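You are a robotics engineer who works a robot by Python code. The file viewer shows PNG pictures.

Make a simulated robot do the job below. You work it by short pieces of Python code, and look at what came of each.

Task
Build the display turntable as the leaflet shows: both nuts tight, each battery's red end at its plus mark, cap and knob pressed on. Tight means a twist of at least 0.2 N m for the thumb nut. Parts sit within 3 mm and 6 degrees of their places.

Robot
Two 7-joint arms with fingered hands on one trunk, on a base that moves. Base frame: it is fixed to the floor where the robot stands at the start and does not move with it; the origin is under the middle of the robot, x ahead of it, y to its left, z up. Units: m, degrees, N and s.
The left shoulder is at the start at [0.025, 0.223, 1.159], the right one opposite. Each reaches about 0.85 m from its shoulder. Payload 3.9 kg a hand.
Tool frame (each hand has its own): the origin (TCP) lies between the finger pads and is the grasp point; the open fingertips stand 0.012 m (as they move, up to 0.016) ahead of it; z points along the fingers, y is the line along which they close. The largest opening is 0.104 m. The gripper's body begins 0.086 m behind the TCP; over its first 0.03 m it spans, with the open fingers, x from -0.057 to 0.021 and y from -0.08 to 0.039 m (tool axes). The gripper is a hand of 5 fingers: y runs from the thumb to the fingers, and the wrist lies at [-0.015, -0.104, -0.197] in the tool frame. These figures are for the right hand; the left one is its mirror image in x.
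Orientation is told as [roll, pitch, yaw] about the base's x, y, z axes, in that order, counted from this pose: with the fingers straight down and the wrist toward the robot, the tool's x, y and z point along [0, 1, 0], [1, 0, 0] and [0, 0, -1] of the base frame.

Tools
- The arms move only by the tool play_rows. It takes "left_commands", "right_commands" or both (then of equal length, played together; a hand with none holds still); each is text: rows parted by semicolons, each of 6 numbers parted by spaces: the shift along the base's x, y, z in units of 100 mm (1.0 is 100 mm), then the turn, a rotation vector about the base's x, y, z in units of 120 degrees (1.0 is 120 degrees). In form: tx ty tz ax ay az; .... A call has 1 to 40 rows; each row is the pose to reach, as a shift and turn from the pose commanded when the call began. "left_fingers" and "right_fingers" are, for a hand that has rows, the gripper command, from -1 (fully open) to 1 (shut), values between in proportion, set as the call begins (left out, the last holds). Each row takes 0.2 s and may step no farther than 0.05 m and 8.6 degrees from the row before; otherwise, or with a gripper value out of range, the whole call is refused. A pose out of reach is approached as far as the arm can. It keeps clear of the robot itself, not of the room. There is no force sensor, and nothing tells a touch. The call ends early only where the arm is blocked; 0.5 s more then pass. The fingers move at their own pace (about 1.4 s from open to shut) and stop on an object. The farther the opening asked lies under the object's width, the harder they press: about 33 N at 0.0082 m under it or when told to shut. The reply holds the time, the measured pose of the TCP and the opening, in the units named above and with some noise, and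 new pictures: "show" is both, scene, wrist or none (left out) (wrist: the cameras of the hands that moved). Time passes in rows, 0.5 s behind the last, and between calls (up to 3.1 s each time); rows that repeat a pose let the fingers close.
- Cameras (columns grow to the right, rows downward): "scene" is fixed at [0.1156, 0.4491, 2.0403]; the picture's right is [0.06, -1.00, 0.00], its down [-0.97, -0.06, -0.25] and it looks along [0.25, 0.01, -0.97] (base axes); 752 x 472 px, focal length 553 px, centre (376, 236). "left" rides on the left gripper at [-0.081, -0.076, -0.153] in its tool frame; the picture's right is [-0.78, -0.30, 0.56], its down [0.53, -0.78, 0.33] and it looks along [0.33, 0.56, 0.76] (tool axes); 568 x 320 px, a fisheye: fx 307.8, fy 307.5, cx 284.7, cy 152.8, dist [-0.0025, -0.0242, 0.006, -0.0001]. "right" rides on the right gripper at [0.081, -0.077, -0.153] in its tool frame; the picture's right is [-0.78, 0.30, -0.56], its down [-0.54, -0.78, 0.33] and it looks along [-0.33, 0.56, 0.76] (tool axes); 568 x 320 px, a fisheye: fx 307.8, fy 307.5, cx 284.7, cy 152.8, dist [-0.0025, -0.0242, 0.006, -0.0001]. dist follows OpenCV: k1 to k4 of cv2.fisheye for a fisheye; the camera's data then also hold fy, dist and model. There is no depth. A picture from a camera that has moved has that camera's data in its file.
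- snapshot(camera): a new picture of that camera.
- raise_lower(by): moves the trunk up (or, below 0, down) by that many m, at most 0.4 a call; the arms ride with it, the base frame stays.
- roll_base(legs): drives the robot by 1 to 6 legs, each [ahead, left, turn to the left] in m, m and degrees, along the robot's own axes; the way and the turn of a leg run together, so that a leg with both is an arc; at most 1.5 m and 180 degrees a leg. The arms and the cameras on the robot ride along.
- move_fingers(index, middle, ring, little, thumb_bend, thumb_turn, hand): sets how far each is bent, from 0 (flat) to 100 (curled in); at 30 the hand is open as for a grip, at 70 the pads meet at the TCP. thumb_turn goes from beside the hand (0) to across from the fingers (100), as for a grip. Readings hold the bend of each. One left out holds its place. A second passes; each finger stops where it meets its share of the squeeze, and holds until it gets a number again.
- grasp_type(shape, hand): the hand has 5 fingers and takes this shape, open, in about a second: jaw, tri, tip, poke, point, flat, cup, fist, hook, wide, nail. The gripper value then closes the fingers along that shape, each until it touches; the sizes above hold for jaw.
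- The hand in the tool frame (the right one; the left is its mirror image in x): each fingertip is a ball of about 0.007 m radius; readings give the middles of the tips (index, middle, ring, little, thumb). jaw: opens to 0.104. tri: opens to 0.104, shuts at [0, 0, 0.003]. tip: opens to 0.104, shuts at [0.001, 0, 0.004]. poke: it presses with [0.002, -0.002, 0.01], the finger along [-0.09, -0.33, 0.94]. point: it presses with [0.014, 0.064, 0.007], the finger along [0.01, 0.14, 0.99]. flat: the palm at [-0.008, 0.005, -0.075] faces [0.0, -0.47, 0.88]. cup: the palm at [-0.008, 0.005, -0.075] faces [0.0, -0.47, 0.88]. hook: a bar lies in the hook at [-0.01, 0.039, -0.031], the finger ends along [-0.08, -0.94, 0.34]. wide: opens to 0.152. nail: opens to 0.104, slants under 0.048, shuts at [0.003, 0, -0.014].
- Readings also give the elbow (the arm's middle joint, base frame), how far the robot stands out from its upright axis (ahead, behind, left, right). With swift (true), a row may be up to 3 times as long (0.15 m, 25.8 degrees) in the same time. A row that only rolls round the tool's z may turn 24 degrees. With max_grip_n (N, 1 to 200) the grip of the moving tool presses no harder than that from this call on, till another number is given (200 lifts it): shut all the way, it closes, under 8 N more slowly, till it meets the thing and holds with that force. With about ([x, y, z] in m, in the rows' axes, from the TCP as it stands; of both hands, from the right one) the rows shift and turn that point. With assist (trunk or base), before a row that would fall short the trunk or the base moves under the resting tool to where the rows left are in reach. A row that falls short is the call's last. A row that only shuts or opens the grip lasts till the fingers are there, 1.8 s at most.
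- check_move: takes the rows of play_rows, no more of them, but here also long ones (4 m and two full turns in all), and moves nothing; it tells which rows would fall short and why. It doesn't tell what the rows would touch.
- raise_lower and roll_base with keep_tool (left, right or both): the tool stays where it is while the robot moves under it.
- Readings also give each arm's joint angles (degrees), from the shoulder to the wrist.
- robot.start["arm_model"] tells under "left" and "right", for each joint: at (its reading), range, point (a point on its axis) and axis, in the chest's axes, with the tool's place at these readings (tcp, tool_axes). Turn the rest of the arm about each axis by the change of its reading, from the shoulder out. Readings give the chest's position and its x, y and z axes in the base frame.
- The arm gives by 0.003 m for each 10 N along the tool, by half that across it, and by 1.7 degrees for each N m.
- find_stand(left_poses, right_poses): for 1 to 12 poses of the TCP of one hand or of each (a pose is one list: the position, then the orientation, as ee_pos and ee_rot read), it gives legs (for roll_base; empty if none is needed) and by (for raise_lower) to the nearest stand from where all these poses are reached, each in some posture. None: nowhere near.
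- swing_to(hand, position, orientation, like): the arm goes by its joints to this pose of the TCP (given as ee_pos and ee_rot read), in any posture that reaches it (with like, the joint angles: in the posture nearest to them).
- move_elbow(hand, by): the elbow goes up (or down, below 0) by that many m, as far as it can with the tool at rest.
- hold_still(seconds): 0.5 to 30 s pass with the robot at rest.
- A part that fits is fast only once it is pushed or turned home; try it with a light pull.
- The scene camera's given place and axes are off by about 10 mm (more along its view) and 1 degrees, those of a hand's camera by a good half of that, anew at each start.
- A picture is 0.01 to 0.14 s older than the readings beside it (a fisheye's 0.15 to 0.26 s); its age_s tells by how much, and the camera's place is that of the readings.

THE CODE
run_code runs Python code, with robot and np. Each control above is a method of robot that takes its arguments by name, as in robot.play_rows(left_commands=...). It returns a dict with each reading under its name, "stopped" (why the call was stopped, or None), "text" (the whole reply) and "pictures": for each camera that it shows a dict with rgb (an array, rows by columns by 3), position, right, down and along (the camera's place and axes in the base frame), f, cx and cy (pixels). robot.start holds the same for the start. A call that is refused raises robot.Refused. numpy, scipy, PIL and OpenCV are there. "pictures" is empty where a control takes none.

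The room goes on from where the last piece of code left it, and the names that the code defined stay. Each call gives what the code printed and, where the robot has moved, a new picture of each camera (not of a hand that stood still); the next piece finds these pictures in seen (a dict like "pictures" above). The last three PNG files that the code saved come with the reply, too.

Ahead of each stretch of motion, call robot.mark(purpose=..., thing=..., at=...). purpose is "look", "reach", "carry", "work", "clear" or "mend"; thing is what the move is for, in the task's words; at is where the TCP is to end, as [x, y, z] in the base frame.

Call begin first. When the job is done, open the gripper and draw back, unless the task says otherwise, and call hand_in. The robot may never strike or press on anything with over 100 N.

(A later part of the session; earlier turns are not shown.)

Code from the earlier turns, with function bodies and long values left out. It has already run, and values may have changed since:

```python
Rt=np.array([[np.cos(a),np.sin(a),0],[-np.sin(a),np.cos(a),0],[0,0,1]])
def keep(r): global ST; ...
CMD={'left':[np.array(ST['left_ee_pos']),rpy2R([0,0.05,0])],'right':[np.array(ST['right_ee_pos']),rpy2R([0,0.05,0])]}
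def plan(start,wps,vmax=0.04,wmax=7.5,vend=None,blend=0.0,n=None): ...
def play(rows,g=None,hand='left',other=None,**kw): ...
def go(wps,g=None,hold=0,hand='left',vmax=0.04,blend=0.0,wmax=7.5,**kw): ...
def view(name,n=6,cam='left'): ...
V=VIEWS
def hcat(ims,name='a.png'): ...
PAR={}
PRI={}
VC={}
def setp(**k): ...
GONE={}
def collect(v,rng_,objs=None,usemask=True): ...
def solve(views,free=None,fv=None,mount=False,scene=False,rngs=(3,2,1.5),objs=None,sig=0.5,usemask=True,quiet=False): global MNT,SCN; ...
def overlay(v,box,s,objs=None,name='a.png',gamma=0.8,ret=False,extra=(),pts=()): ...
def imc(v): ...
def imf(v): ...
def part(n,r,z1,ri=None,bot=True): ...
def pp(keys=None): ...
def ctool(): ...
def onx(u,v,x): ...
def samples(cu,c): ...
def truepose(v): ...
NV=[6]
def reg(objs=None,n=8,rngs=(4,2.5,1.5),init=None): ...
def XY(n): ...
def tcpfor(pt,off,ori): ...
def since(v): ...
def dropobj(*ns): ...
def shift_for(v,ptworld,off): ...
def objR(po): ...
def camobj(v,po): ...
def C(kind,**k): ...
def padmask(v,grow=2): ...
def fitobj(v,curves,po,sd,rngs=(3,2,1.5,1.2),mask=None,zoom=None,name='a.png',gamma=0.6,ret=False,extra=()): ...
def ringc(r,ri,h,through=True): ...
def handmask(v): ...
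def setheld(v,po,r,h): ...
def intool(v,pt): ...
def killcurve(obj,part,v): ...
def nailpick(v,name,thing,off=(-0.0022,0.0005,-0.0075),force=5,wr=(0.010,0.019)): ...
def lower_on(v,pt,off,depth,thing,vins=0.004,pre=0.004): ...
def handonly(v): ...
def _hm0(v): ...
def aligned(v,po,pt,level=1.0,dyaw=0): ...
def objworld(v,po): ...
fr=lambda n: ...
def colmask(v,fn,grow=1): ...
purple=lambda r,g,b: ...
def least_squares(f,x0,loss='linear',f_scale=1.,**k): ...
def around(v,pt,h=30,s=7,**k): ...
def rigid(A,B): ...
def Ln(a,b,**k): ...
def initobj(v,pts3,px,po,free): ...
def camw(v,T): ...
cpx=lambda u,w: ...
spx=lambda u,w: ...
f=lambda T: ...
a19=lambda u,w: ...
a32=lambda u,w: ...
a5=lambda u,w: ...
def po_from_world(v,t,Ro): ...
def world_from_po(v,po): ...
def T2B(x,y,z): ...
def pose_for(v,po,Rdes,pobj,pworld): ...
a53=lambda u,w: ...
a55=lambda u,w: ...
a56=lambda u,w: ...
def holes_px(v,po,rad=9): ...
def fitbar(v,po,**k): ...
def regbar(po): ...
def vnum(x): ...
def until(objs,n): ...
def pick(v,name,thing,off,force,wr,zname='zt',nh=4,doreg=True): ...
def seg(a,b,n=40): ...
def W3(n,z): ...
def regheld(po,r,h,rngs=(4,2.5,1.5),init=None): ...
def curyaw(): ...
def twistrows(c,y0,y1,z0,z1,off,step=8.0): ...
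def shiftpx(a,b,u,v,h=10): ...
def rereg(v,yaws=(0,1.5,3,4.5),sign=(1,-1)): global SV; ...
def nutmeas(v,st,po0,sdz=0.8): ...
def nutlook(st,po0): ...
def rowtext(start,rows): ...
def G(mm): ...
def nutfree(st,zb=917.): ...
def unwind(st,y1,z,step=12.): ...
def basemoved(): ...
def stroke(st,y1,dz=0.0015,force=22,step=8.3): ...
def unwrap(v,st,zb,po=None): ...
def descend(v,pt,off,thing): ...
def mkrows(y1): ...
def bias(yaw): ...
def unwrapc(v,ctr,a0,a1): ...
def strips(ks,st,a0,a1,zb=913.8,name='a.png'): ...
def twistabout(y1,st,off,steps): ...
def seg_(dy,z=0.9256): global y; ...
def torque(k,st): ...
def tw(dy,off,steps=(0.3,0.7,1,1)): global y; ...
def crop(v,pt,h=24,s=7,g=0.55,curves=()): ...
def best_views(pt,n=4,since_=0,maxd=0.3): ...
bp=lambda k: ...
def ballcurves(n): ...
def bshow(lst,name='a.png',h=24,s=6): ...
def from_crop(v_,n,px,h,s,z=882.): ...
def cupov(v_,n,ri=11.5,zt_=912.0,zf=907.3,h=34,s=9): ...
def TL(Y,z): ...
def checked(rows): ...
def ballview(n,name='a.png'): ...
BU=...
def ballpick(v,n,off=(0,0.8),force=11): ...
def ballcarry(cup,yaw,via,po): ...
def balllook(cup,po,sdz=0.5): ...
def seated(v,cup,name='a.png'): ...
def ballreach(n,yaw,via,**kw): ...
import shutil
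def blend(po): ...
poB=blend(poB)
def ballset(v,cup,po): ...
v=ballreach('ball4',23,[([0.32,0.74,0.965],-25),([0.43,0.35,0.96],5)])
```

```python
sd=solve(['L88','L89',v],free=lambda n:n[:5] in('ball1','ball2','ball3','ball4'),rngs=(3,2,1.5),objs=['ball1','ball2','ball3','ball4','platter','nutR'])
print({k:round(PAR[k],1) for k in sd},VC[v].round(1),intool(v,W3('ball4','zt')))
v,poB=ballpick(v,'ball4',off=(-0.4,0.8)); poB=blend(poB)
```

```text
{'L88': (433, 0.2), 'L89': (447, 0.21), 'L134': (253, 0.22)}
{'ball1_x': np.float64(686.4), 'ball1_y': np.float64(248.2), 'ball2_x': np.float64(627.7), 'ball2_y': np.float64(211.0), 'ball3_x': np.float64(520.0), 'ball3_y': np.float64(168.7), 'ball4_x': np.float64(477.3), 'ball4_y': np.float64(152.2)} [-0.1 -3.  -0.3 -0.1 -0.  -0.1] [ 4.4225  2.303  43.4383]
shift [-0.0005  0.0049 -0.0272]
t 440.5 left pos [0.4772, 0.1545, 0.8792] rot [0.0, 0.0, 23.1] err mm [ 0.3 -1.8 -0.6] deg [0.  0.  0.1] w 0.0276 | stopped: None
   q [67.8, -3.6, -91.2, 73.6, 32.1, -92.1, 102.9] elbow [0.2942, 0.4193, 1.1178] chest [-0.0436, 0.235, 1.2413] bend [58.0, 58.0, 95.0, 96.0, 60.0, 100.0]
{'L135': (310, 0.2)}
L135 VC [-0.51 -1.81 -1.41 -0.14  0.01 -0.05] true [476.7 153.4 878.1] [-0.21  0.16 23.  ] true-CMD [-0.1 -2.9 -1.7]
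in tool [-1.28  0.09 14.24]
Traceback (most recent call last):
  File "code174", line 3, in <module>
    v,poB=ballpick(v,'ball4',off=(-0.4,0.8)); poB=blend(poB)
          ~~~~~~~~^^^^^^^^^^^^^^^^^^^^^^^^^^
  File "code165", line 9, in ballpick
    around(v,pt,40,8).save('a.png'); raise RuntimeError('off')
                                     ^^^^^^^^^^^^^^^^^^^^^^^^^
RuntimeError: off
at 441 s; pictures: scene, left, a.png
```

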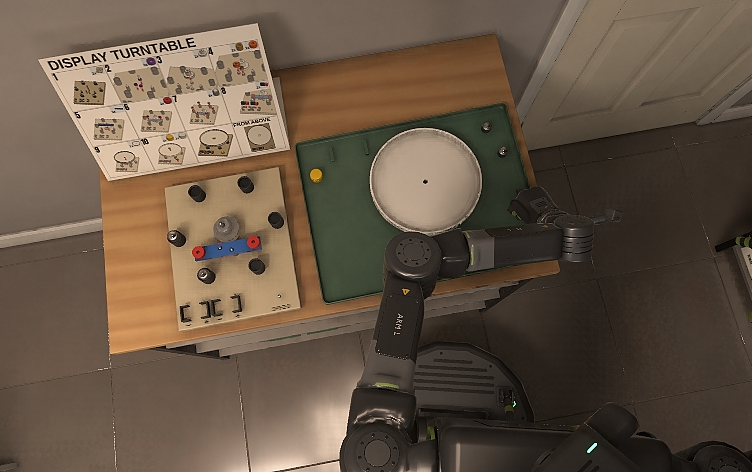

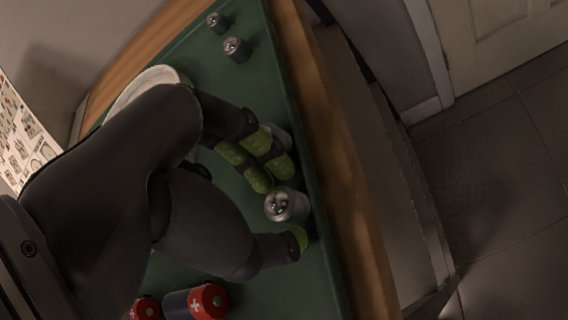

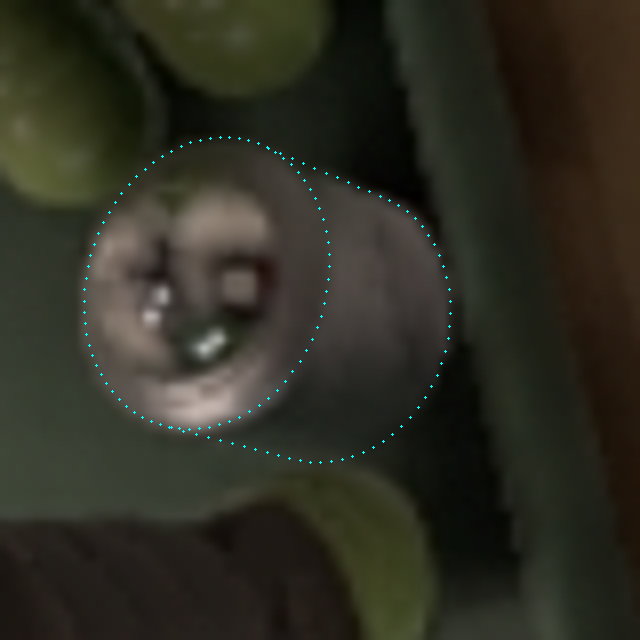

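```python
def ballclose(n,dp,po0,force=11):
    p1=CMD['left'][0]+np.array(dp)/1000
    r=play([(p1,CMD['left'][1])]*3,g=1,max_grip_n=force); print(r['left_fingertips'])
    GONE[n]=len(V)
    v='L%d'%NV[0]; NV[0]+=1; view(v,8); VC[v]=np.zeros(6)
    po,im=fitobj(v,BU,po0,[1.5,1.5,0.7,1,1],mask=handonly(v),zoom=((245,165,325,245),8),ret=True,gamma=0.55); im.save('b.png')
    assert 0.011<r['left_gripper_width']<0.021
    return v,blend(po)
v,poB=ballclose('ball4',[0.2,-0.5,1.4],[-0.4,0.3,15.5,0,0])
v,poB=ballcarry('cupBL',5,[([0.48,0.30,0.955],15),([0.485,0.72,0.965],5)],poB)
poB=blend(poB)
```

```text
t 441.7 left pos [0.4772, 0.1542, 0.8812] rot [0.0, 0.0, 23.1] err mm [ 0.1 -1.6 -0. ] deg [0.  0.  0.1] w 0.0129 | stopped: None
   q [67.9, -3.7, -91.1, 73.7, 32.2, -92.2, 102.9] elbow [0.2945, 0.4173, 1.1196] chest [-0.0435, 0.235, 1.2413] bend [64.0, 66.0, 96.0, 97.0, 64.0, 100.0]
[[-0.0108, 0.0129, 0.0047], [0.0096, 0.0131, 0.0037], [0.0254, -0.0073, -0.0565], [0.0363, -0.0081, -0.063], [0.0008, -0.0165, 0.0029]]
fit [-1.12  0.18 14.9  -0.4  -0.17] sd [0.24 0.29 0.55 0.45 0.49] n 70 med 0.28
finger centre -0.6 0.6 -> po [-0.83  0.45 15.51  0.    0.  ]
t 447.4 left pos [0.4811, 0.8852, 0.9356] rot [-0.2, 0.0, 5.4] err mm [-0.8 -3.5 -0.2] deg [-0.2 -0.   0.4] w 0.011 | stopped: None
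   q [68.1, 72.3, -79.3, 52.2, 105.2, -42.5, -22.8] elbow [0.1063, 0.7692, 1.1974] chest [-0.0426, 0.2393, 1.2399] bend [64.0, 66.0, 100.0, 100.0, 65.0, 100.0]
[[-0.009, 0.0125, 0.0048], [0.0087, 0.0112, 0.004], [0.0252, -0.005, -0.0653], [0.0362, -0.0043, -0.0705], [0.0006, -0.0147, 0.0031]]
fit [-0.36  1.41 15.75  1.86 -0.08] sd [0.19 0.21 0.41 0.36 0.38] n 83 med 0.3
{'L137': (448, 0.24)}
L137 true-CMD [-0.2 -1.7  0.9] unit - cup [ 1.05 -0.58 13.94] tilt [2.  0.5]
finger centre -0.2 0.6 -> po [-0.54  1.24 15.38  0.    0.  ]
at 447 s; pictures: scene, left, b.png, a.png
```

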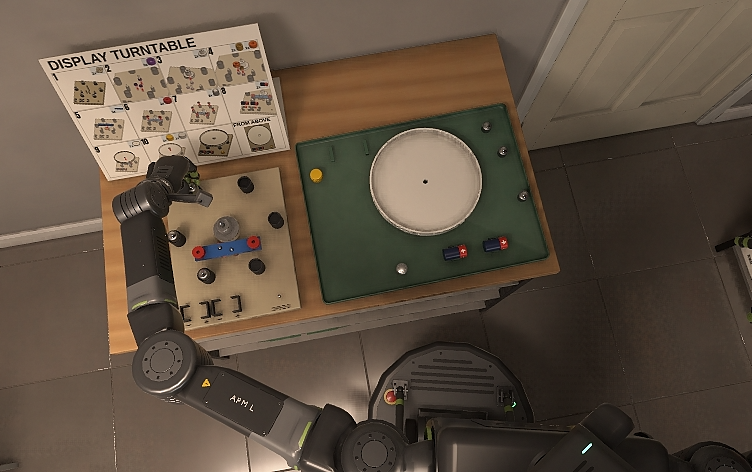

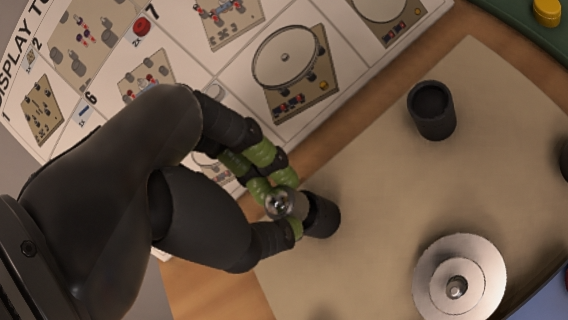

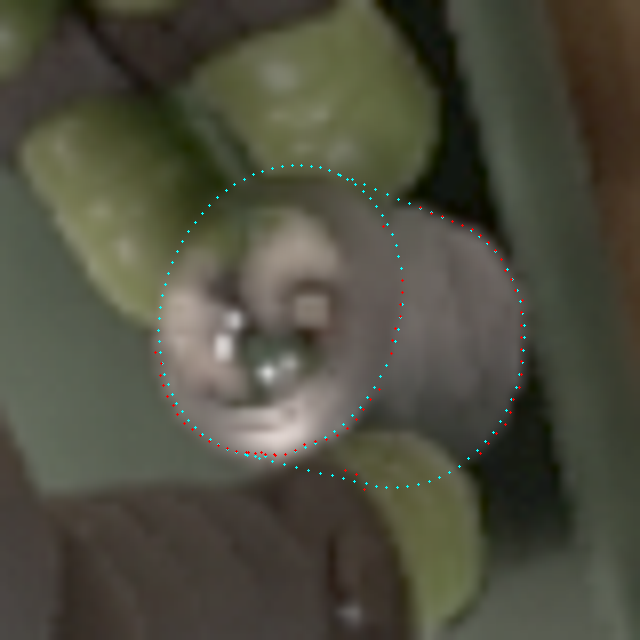

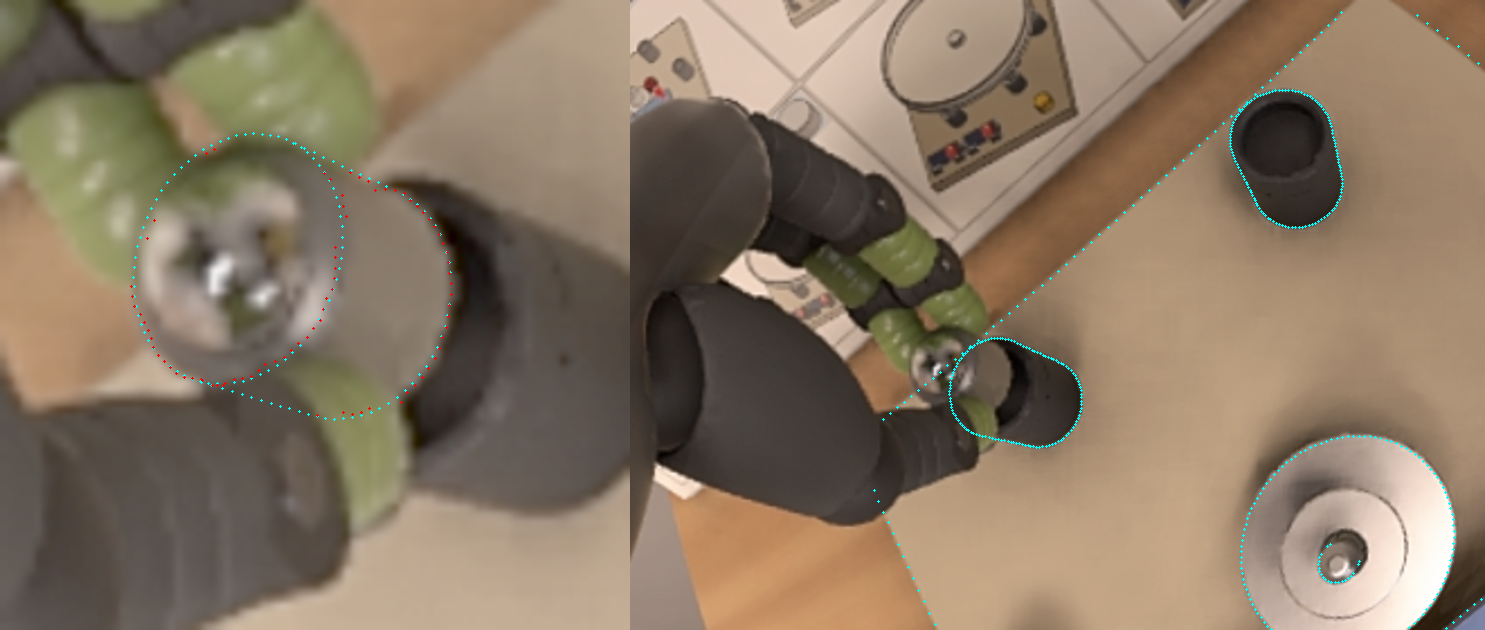

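```python
def ballset(v,cup,po):
    h=max(1.2,17.6-po[2])
    d=shift_for(v,W3(cup,'cup_fz')+[0,0,h/1000],po[:3]/1000); print('shift',(d*1000).round(1)); d[:2]*=0.9
    p0=CMD['left'][0].copy()
    r=go([(p0+[d[0],d[1],d[2]*0.3],None,0.004),(p0+d,None,0.004)],hold=1); print(r['left_fingertips'])
    v=regheld(po,10.9,24,init=VC[v]); e=intool(v,W3(cup,'cup_fz')); print('cup floor in tool',e.round(2),'unit',po[:3].round(2))
    po2,im=fitobj(v,[BU[0],BU[1],C('sides',r=10.9,z0=6,z1=17.3)],[*po[:3],0,0],[1,1,.5,1,1],mask=handonly(v),zoom=((245,165,335,255),7),ret=True,gamma=0.55,rngs=(2,1.5,1.2))
    ok=np.hypot(*(e[:2]-po[:2]))<1.7 and e[2]-po[2]<3.9 and np.linalg.norm(po2[:3]-po[:3])<2.2 and r['left_gripper_width']>0.009
    if not ok:
        im.save('a.png'); raise RuntimeError('check')
    robot.mark(purpose="clear",thing="ball unit",at=(CMD['left'][0]+[0,0,0.03]).round(3).tolist())
    r=play([tuple(CMD['left'])]*2,g=G(30))
    v=regheld(po,12,25,init=VC[v]); hcat([im,seated(v,cup,None)]); return v
v=ballset(v,'cupBL',poB)
```

```text
shift [ -0.9   0.8 -12.1]
t 449.0 left pos [0.4822, 0.8884, 0.9269] rot [-0.2, -0.1, 5.4] err mm [ 1.2 -1.   3.2] deg [-0.2 -0.1  0.4] w 0.0097 | stopped: None
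   q [66.4, 71.5, -78.8, 50.9, 106.6, -41.4, -24.3] elbow [0.1099, 0.7658, 1.1952] chest [-0.0429, 0.2391, 1.24] bend [67.0, 67.0, 100.0, 100.0, 66.0, 100.0]
[[-0.0092, 0.0107, 0.0038], [0.0087, 0.0112, 0.004], [0.0252, -0.005, -0.0653], [0.036, -0.0047, -0.0691], [0.0018, -0.0123, 0.0022]]
{'L138': (407, 0.21)}
L138 VC [-0.13 -0.64 -0.37  0.04  0.03 -0.2 ] true [481.5 887.7 925.4] [-0.22  0.04  5.25] true-CMD [ 0.4 -1.7  1.7]
cup floor in tool [-0.37  0.47 18.44] unit [-0.54  1.24 15.38]
fit [-0.34  1.22 15.5  -0.5  -0.94] sd [0.36 0.33 0.45 0.88 0.74] n 36 med 0.5
t 450.6 left pos [0.4809, 0.8863, 0.924] rot [-0.2, -0.1, 5.3] err mm [-0.1 -3.1  0.3] deg [-0.2 -0.1  0.3] w 0.0291 | stopped: None
   q [66.2, 71.3, -78.8, 50.7, 106.7, -41.3, -24.5] elbow [0.1108, 0.7663, 1.1954] chest [-0.0427, 0.2391, 1.2399] bend [58.0, 59.0, 95.0, 96.0, 59.0, 100.0]
{'L139': (405, 0.22)}
L139 VC [ 0.55  0.21 -0.33  0.06 -0.01 -0.16] true [481.1 887.5 923.3] [-0.24  0.04  5.2 ] true-CMD [ 0.  -1.9 -0.4]
fit [-0.39  0.12 16.38  2.5  -0.66] sd [0.38 0.39 0.56 0.53 0.55] n 86 med 0.27
unit - cup [-0.76 -0.3  -0.11] tilt [2.4 1.1]
at 451 s; pictures: scene, left, a.png
```

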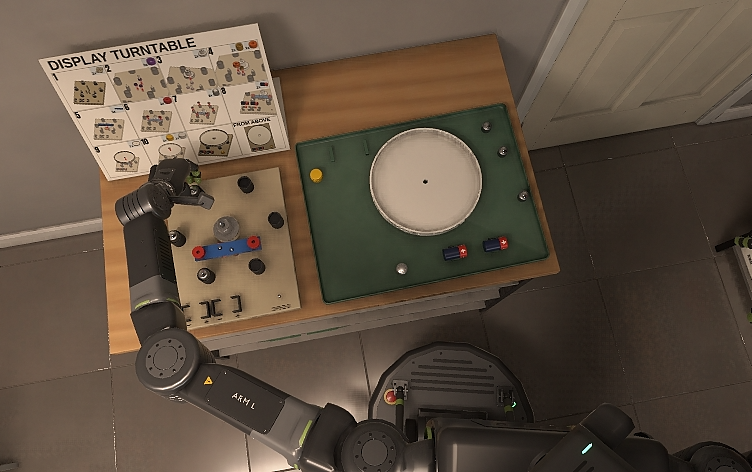

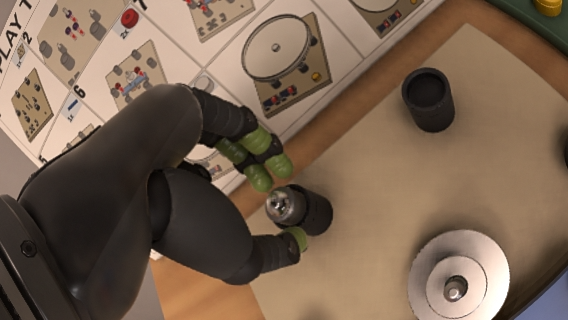

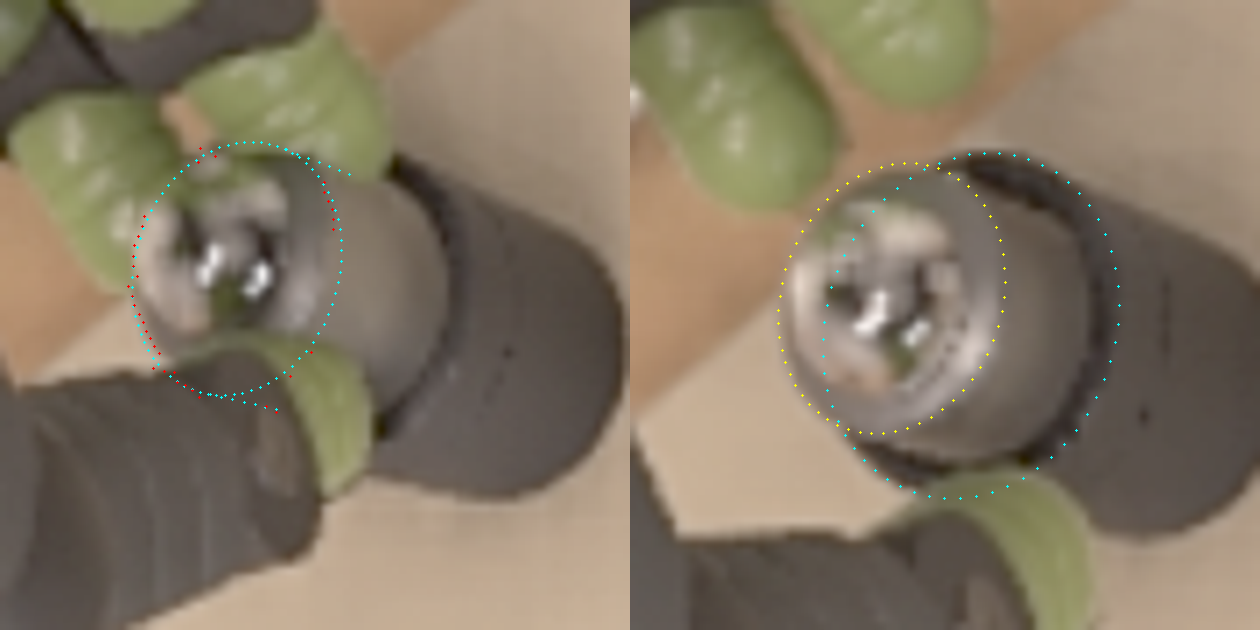

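```python
def ballreach(n,yaw,via,comp=(0.0005,0.003),**kw):
    p0=CMD['left'][0].copy(); Pn=XY(n)+comp
    wps=[(p0+[0,0,0.028],None,0.016)]+via+[([Pn[0],Pn[1],0.93],yaw),([Pn[0],Pn[1],0.907],yaw,0.012)]
    rows=plan(CMD['left'],wps,vmax=0.045); rows+=[rows[-1]]
    robot.mark(purpose="reach",thing="ball unit",at=[round(Pn[0],3),round(Pn[1],3),0.88])
    r=play(checked(rows) if not kw else rows,**kw)
    return ballview(n)
v=ballreach('ball3',14,[([0.485,0.80,0.965],6),([0.51,0.30,0.955],12)])
```

```text
t 456.1 left pos [0.5204, 0.1714, 0.9053] rot [0.0, -0.1, 14.0] err mm [-0.1 -0.3 -1.7] deg [ 0.  -0.1  0. ] w 0.0298 | stopped: None
   q [72.3, 0.4, -90.2, 72.2, 35.6, -83.3, 90.8] elbow [0.3081, 0.446, 1.1395] chest [-0.042, 0.2364, 1.2414] bend [58.0, 59.0, 95.0, 96.0, 59.0, 100.0]
{'L140': (165, 0.29)}
L140 VC [-0.55 -1.73 -1.32 -0.02  0.07 -0.04] true [521.5 169.3 904.7] [ 0.08  0.12 13.93] true-CMD [ 0.9 -2.4 -2.3]
ball3 in tool [-0.29 -1.46 40.84]
at 456 s; pictures: scene, left, a.png
```

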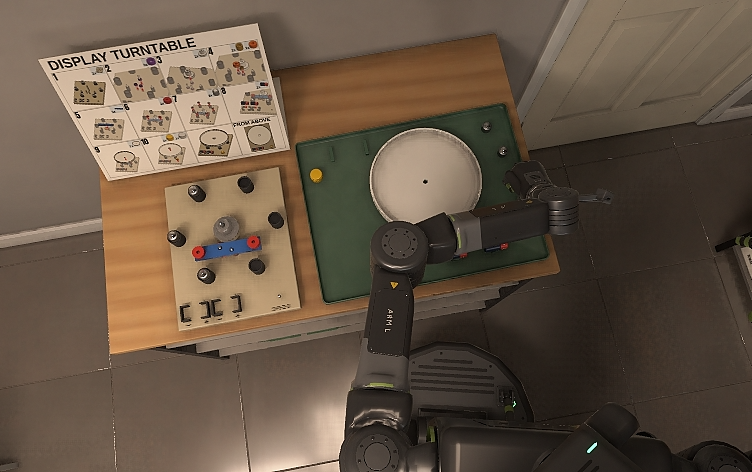

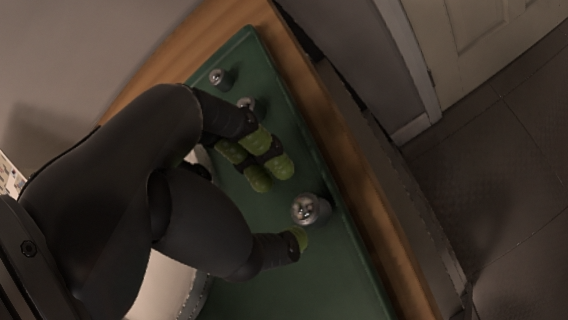

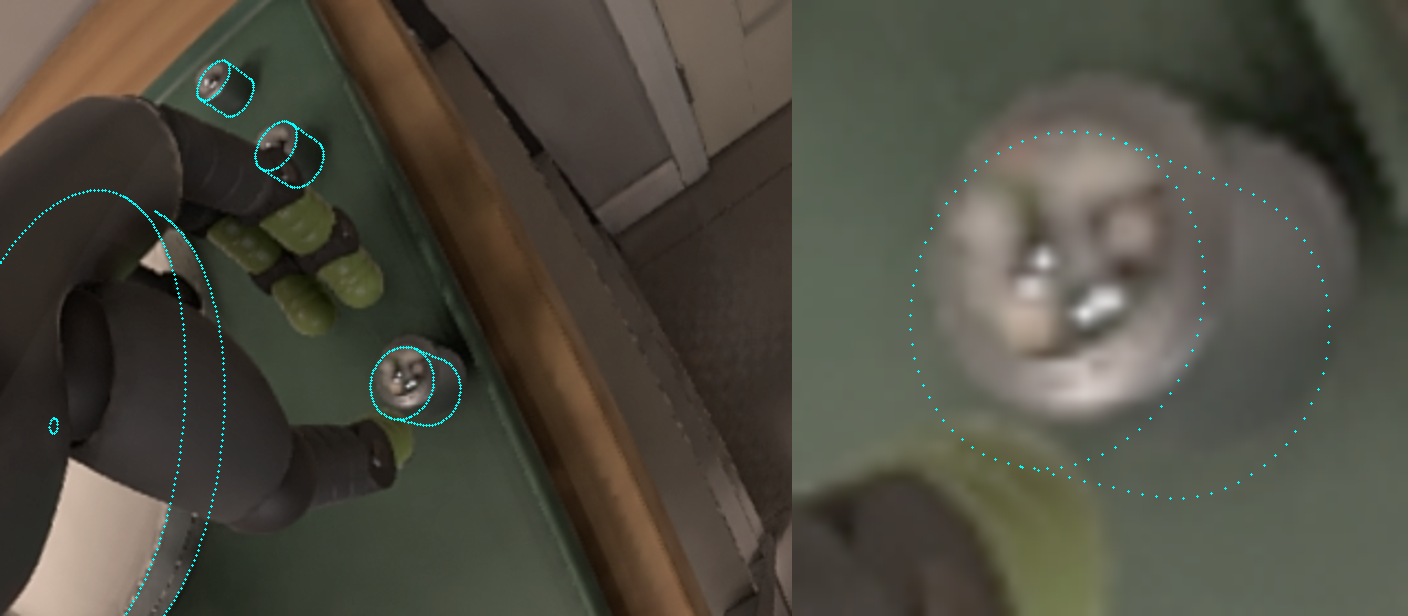

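```python
def refit(v,n,px=None,h=30,s=616/60):
    if px is not None:
        p=from_crop(v,n,px,h,s,z=881.2); setp(**{n+'_x':p[0]*1000,n+'_y':p[1]*1000})
    PRI[n+'_x']=(PAR[n+'_x'],3.); PRI[n+'_y']=(PAR[n+'_y'],3.)
    solve([v],free=[n+'_x',n+'_y'],rngs=(3,2,1.5)); print(XY(n),VC[v].round(1),intool(v,W3(n,'zt')))
    hcat([overlay(v,(120,40,480,320),2.2,ret=True),around(v,W3(n,874),30,616/60,objs=[n],gamma=0.55)],'c.png')
refit(v,'ball3',(1085-792,247)); print((Rt@W3('ball3','zt')*1000).round(1))
```

```text
{'L140': (194, 0.28)}
[0.523  0.1661] [-0.4 -1.6 -1.4 -0.   0.1 -0. ] [-3.5761  0.6162 40.6932]
[547.3  38.9 863.9]
at 456 s; pictures: c.png
```

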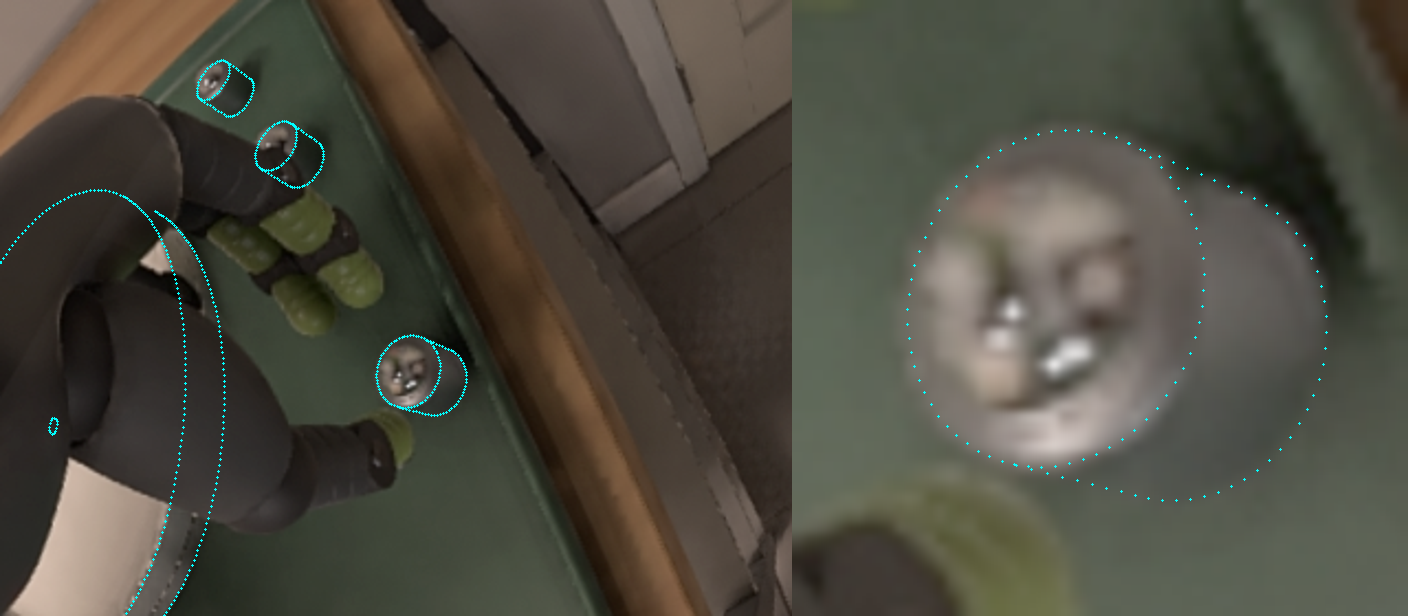

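```python
v,poB=ballpick(v,'ball3',off=(-0.8,0.8)); shutil.copy('a.png','b.png'); poB=blend(poB)
v,poB=ballcarry('cupFR',-25,[([0.49,0.27,0.945],5),([0.345,0.66,0.958],-22)],poB)
poB=blend(poB)
```

```text
shift [ 0.0004 -0.0027 -0.0244]
t 457.3 left pos [0.521, 0.1686, 0.881] rot [0.0, 0.0, 14.0] err mm [ 0.1 -0.8 -1.6] deg [0. 0. 0.] w 0.0298 | stopped: None
   q [71.1, -0.6, -92.6, 69.7, 35.1, -80.6, 92.1] elbow [0.3082, 0.4412, 1.1325] chest [-0.0431, 0.2352, 1.2402] bend [58.0, 59.0, 95.0, 96.0, 59.0, 100.0]
{'L141': (212, 0.26)}
L141 VC [-0.96 -0.62  0.69  0.02  0.01 -0.08] true [520.7 168.2 881.9] [ 0.03  0.02 13.84] true-CMD [-0.2 -1.2 -0.7]
in tool [-2.54  1.74 17.97]
Traceback (most recent call last):
  File "code179", line 1, in <module>
    v,poB=ballpick(v,'ball3',off=(-0.8,0.8)); shutil.copy('a.png','b.png'); poB=blend(poB)
          ~~~~~~~~^^^^^^^^^^^^^^^^^^^^^^^^^^
  File "code165", line 9, in ballpick
    around(v,pt,40,8).save('a.png'); raise RuntimeError('off')
                                     ^^^^^^^^^^^^^^^^^^^^^^^^^
RuntimeError: off
at 457 s; pictures: scene, left, a.png
```

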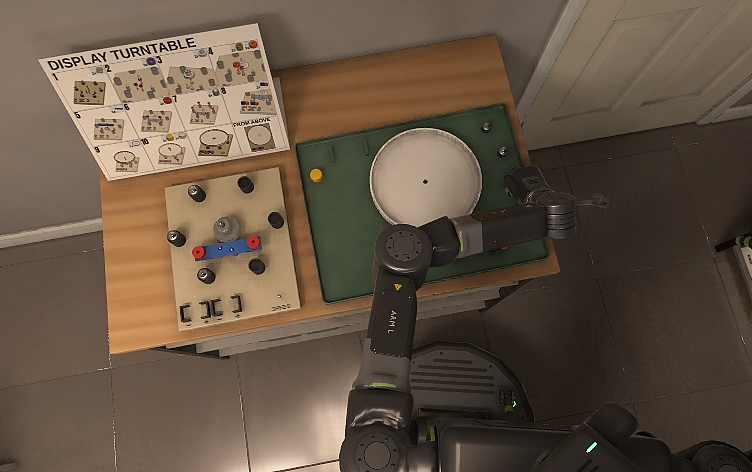

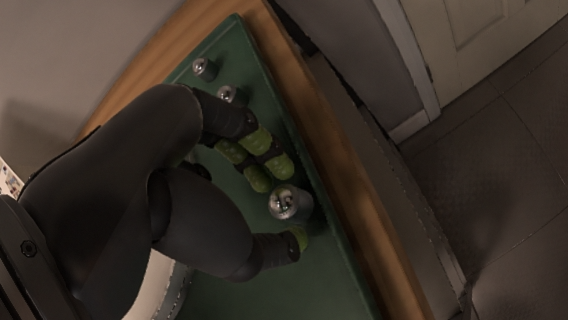

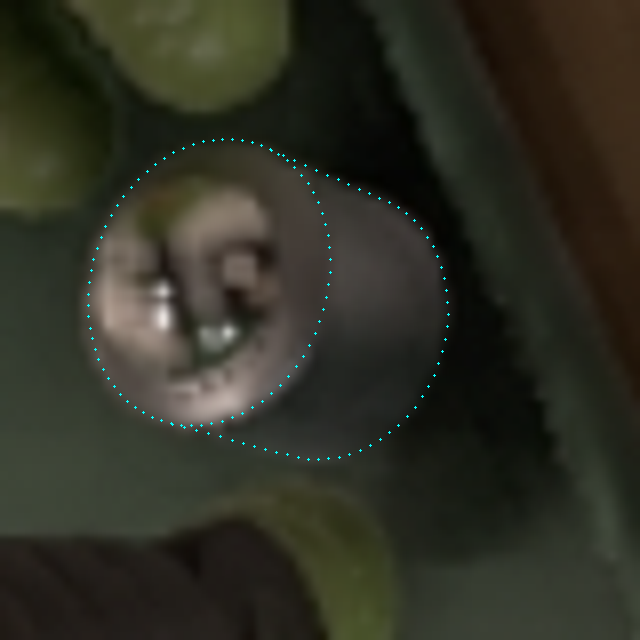

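```python
v,poB=ballclose('ball3',[1.3,-1.5,-1.3],[-0.4,0.3,16.2,0,0])
v,poB=ballcarry('cupFR',-25,[([0.49,0.27,0.945],5),([0.345,0.66,0.958],-22)],poB)
poB=blend(poB)
```

```text
t 458.4 left pos [0.5228, 0.1689, 0.8824] rot [0.1, 0.0, 14.0] err mm [0.6 1.  1.1] deg [0.1 0.  0. ] w 0.0159 | stopped: None
   q [71.1, -1.0, -92.5, 68.9, 35.1, -80.3, 91.8] elbow [0.3059, 0.4345, 1.1299] chest [-0.043, 0.2351, 1.2402] bend [64.0, 64.0, 96.0, 97.0, 64.0, 100.0]
[[-0.0092, 0.0149, 0.0039], [0.0092, 0.015, 0.0026], [0.0253, -0.0068, -0.0564], [0.0364, -0.0079, -0.0626], [-0.0001, -0.0148, 0.0038]]
fit [-1.05  0.92 15.47  1.16 -0.47] sd [0.24 0.29 0.55 0.44 0.45] n 67 med 0.19
finger centre 0.0 2.0 -> po [-0.58  1.37 16.47  0.    0.  ]
t 463.3 left pos [0.3274, 0.7362, 0.9364] rot [0.2, -0.1, -25.0] err mm [ 1.6 -1.6 -0.4] deg [ 0.1 -0.2  0. ] w 0.0149 | stopped: None
   q [75.2, 100.2, -96.8, 103.1, 110.2, -35.2, -36.7] elbow [-0.0385, 0.7852, 1.2468] chest [-0.0439, 0.2388, 1.2395] bend [64.0, 65.0, 100.0, 100.0, 65.0, 100.0]
[[-0.0092, 0.0149, 0.0039], [0.0092, 0.015, 0.0026], [0.0242, -0.0037, -0.0654], [0.0374, -0.0051, -0.0706], [0.0006, -0.0146, 0.003]]
fit [-0.24  2.38 16.1   1.5  -0.74] sd [0.19 0.22 0.42 0.38 0.37] n 74 med 0.24
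{'L143': (284, 0.21)}
L143 true-CMD [ 0.8 -1.  -0.4] unit - cup [ 2.23 -0.42 13.26] tilt [ 1.7 -0.2]
finger centre 0.0 2.2 -> po [-0.22  2.4  16.14  0.    0.  ]
at 463 s; pictures: scene, left, b.png, a.png
```

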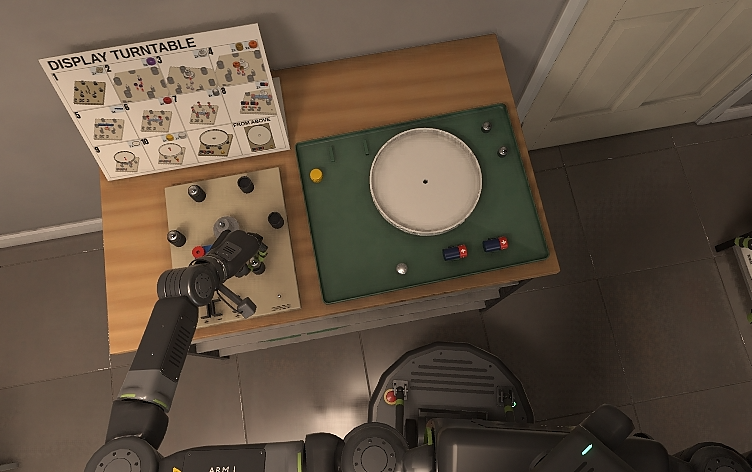

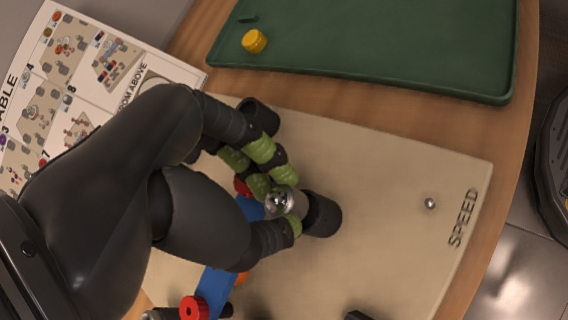

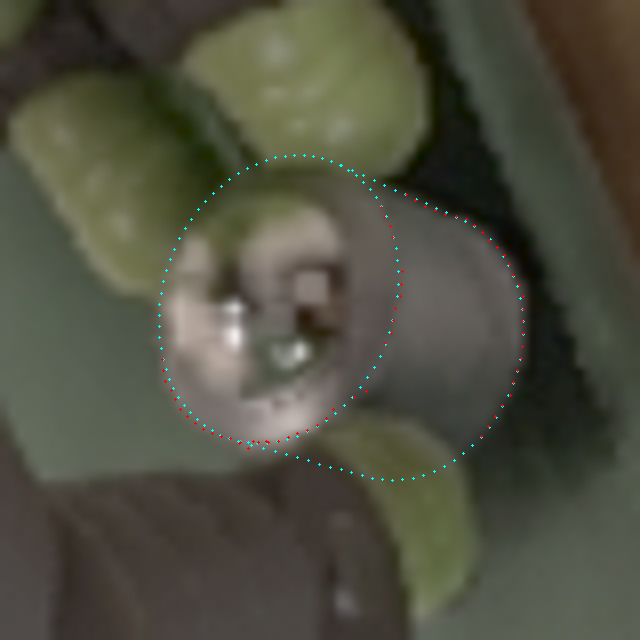

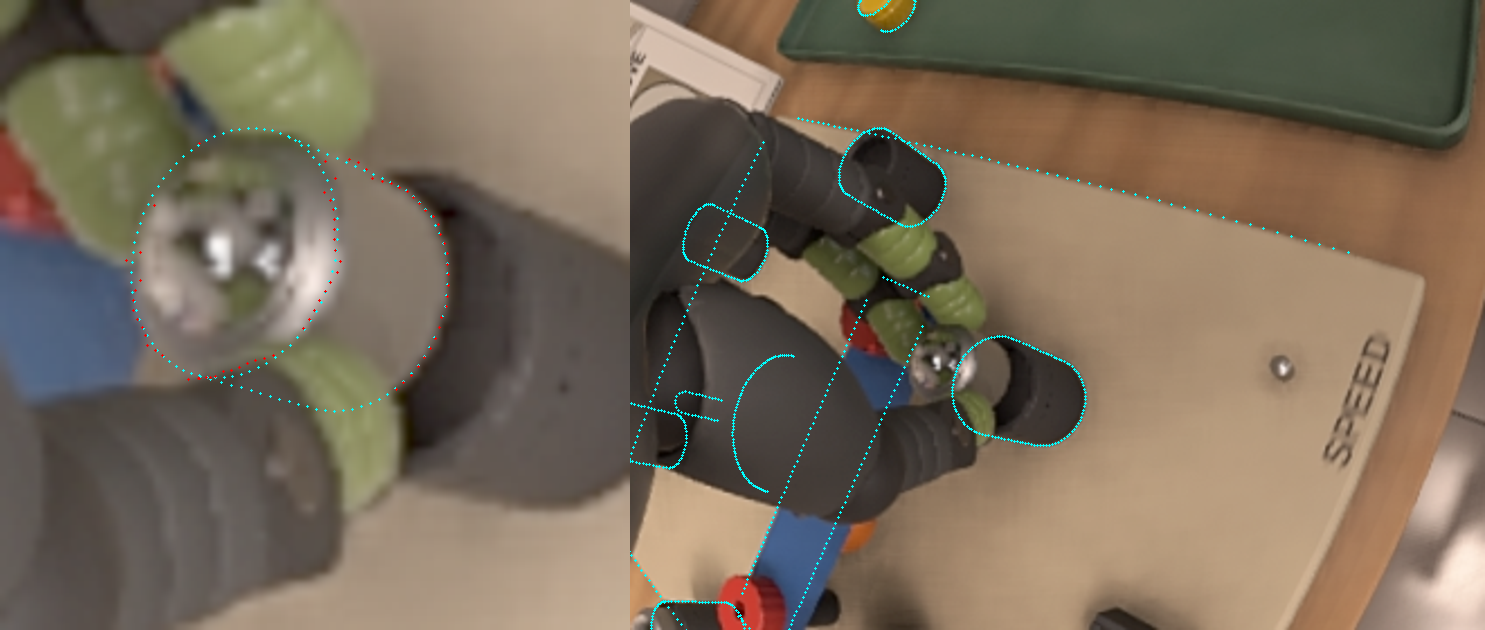

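```python
v=ballset(v,'cupFR',poB)
```

```text
shift [ -2.3   0.4 -11.8]
t 464.8 left pos [0.324, 0.737, 0.9259] rot [0.2, -0.1, -25.0] err mm [ 0.2 -1.2  0.9] deg [ 0.1 -0.2  0. ] w 0.012 | stopped: None
   q [74.4, 100.0, -98.3, 102.7, 111.3, -33.3, -38.3] elbow [-0.0407, 0.789, 1.2467] chest [-0.044, 0.2388, 1.2395] bend [65.0, 65.0, 100.0, 100.0, 66.0, 100.0]
[[-0.0095, 0.0131, 0.0039], [0.0089, 0.0139, 0.0033], [0.0242, -0.0037, -0.0654], [0.036, -0.0051, -0.0715], [0.0, -0.0127, 0.0025]]
{'L144': (276, 0.25)}
L144 VC [-0.83  0.2  -0.28  0.1   0.24  0.01] true [323.5 736.2 925.5] [  0.13   0.14 -24.95] true-CMD [-0.3 -2.   0.4]
cup floor in tool [ 1.1   2.77 18.46] unit [-0.22  2.4  16.14]
fit [ 0.22  2.1  16.29  0.62 -0.77] sd [0.38 0.36 0.45 0.86 0.73] n 35 med 0.29
t 466.4 left pos [0.3224, 0.7367, 0.9258] rot [0.2, -0.1, -25.0] err mm [-1.4 -1.5  0.8] deg [ 0.1 -0.2  0. ] w 0.0287 | stopped: None
   q [74.4, 100.0, -98.4, 102.7, 111.5, -33.2, -38.6] elbow [-0.0407, 0.789, 1.2467] chest [-0.0441, 0.2387, 1.2395] bend [58.0, 59.0, 95.0, 96.0, 59.0, 100.0]
{'L145': (276, 0.2)}
L145 VC [ 0.94  1.31 -0.    0.09  0.17  0.08] true [322.6 736.8 924.9] [  0.15   0.21 -24.92] true-CMD [-1.1 -1.4 -0.1]
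fit [-0.13  2.91 18.08  1.62 -2.09] sd [0.4  0.42 0.64 0.62 0.62] n 66 med 0.33
unit - cup [-1.23 -0.62 -0.21] tilt [2.5 1. ]
at 466 s; pictures: scene, left, a.png
```

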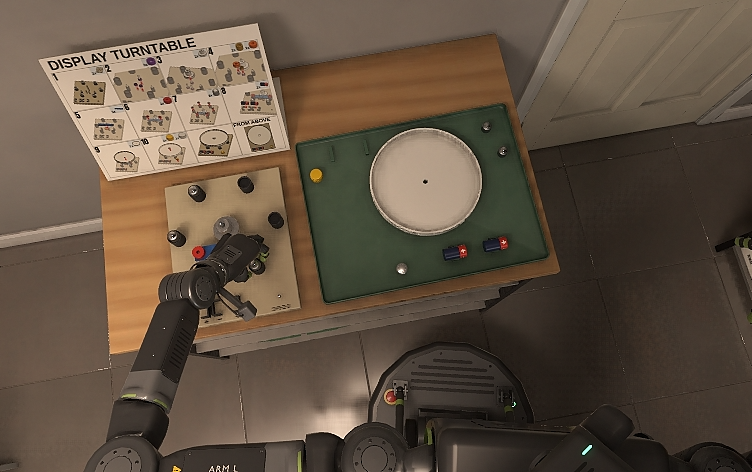

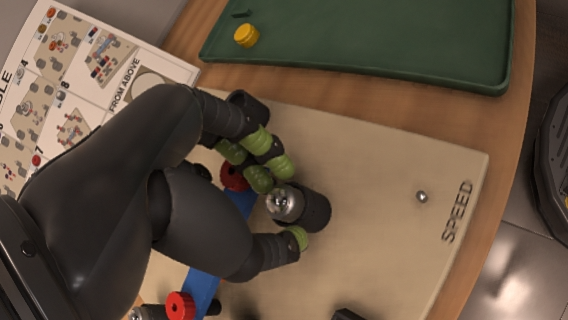

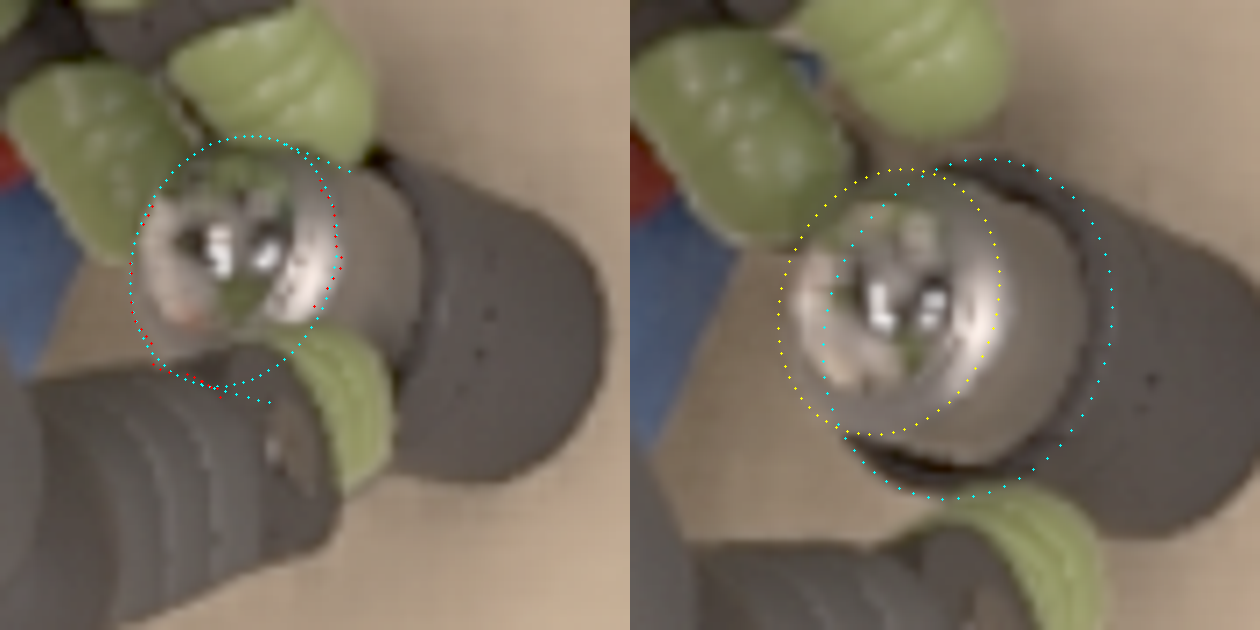

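```python
def ballreach(n,yaw,via,comp=(0.0005,0.003),cup=None,**kw):
    p0=CMD['left'][0].copy(); Pn=XY(n)+comp; wps=[]
    if cup:
        d=shift_for(v,W3(cup,'cup_fz'),[0,0.0005,0.018]); d[2]=0
        if np.linalg.norm(d)>0.0012: p0=p0+d*0.7; wps=[(p0+[0,0,0.003],None,0.004)]
    wps+=[(p0+[0,0,0.028],None,0.016)]+via+[([Pn[0],Pn[1],0.93],yaw),([Pn[0],Pn[1],0.907],yaw,0.012)]
    rows=plan(CMD['left'],wps,vmax=0.045); rows+=[rows[-1]]
    robot.mark(purpose="reach",thing="ball unit",at=[round(Pn[0],3),round(Pn[1],3),0.88])
    r=play(checked(rows) if not kw else rows,**kw)
    return ballview(n)
v=ballreach('ball2',-15,[([0.36,0.67,0.965],-22),([0.58,0.30,0.955],-16)],comp=(0,0.0025),cup='cupFR')
```

```text
t 471.6 left pos [0.6291, 0.2134, 0.9071] rot [-0.1, -0.2, -15.1] err mm [ 1.4 -0.1  0.1] deg [-0.1 -0.2 -0.1] w 0.0287 | stopped: None
   q [75.6, 3.7, -89.6, 50.3, 54.3, -50.2, 43.2] elbow [0.3161, 0.4602, 1.1613] chest [-0.042, 0.2353, 1.2414] bend [58.0, 59.0, 95.0, 96.0, 59.0, 100.0]
{'L146': (146, 0.21)}
L146 VC [-0.48 -1.52 -1.64  0.01  0.04 -0.04] true [628.5 211.1 904.7] [ -0.12  -0.07 -15.17] true-CMD [ 0.9 -2.4 -2.3]
ball2 in tool [-0.24 -0.86 40.83]
at 472 s; pictures: scene, left, a.png
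```

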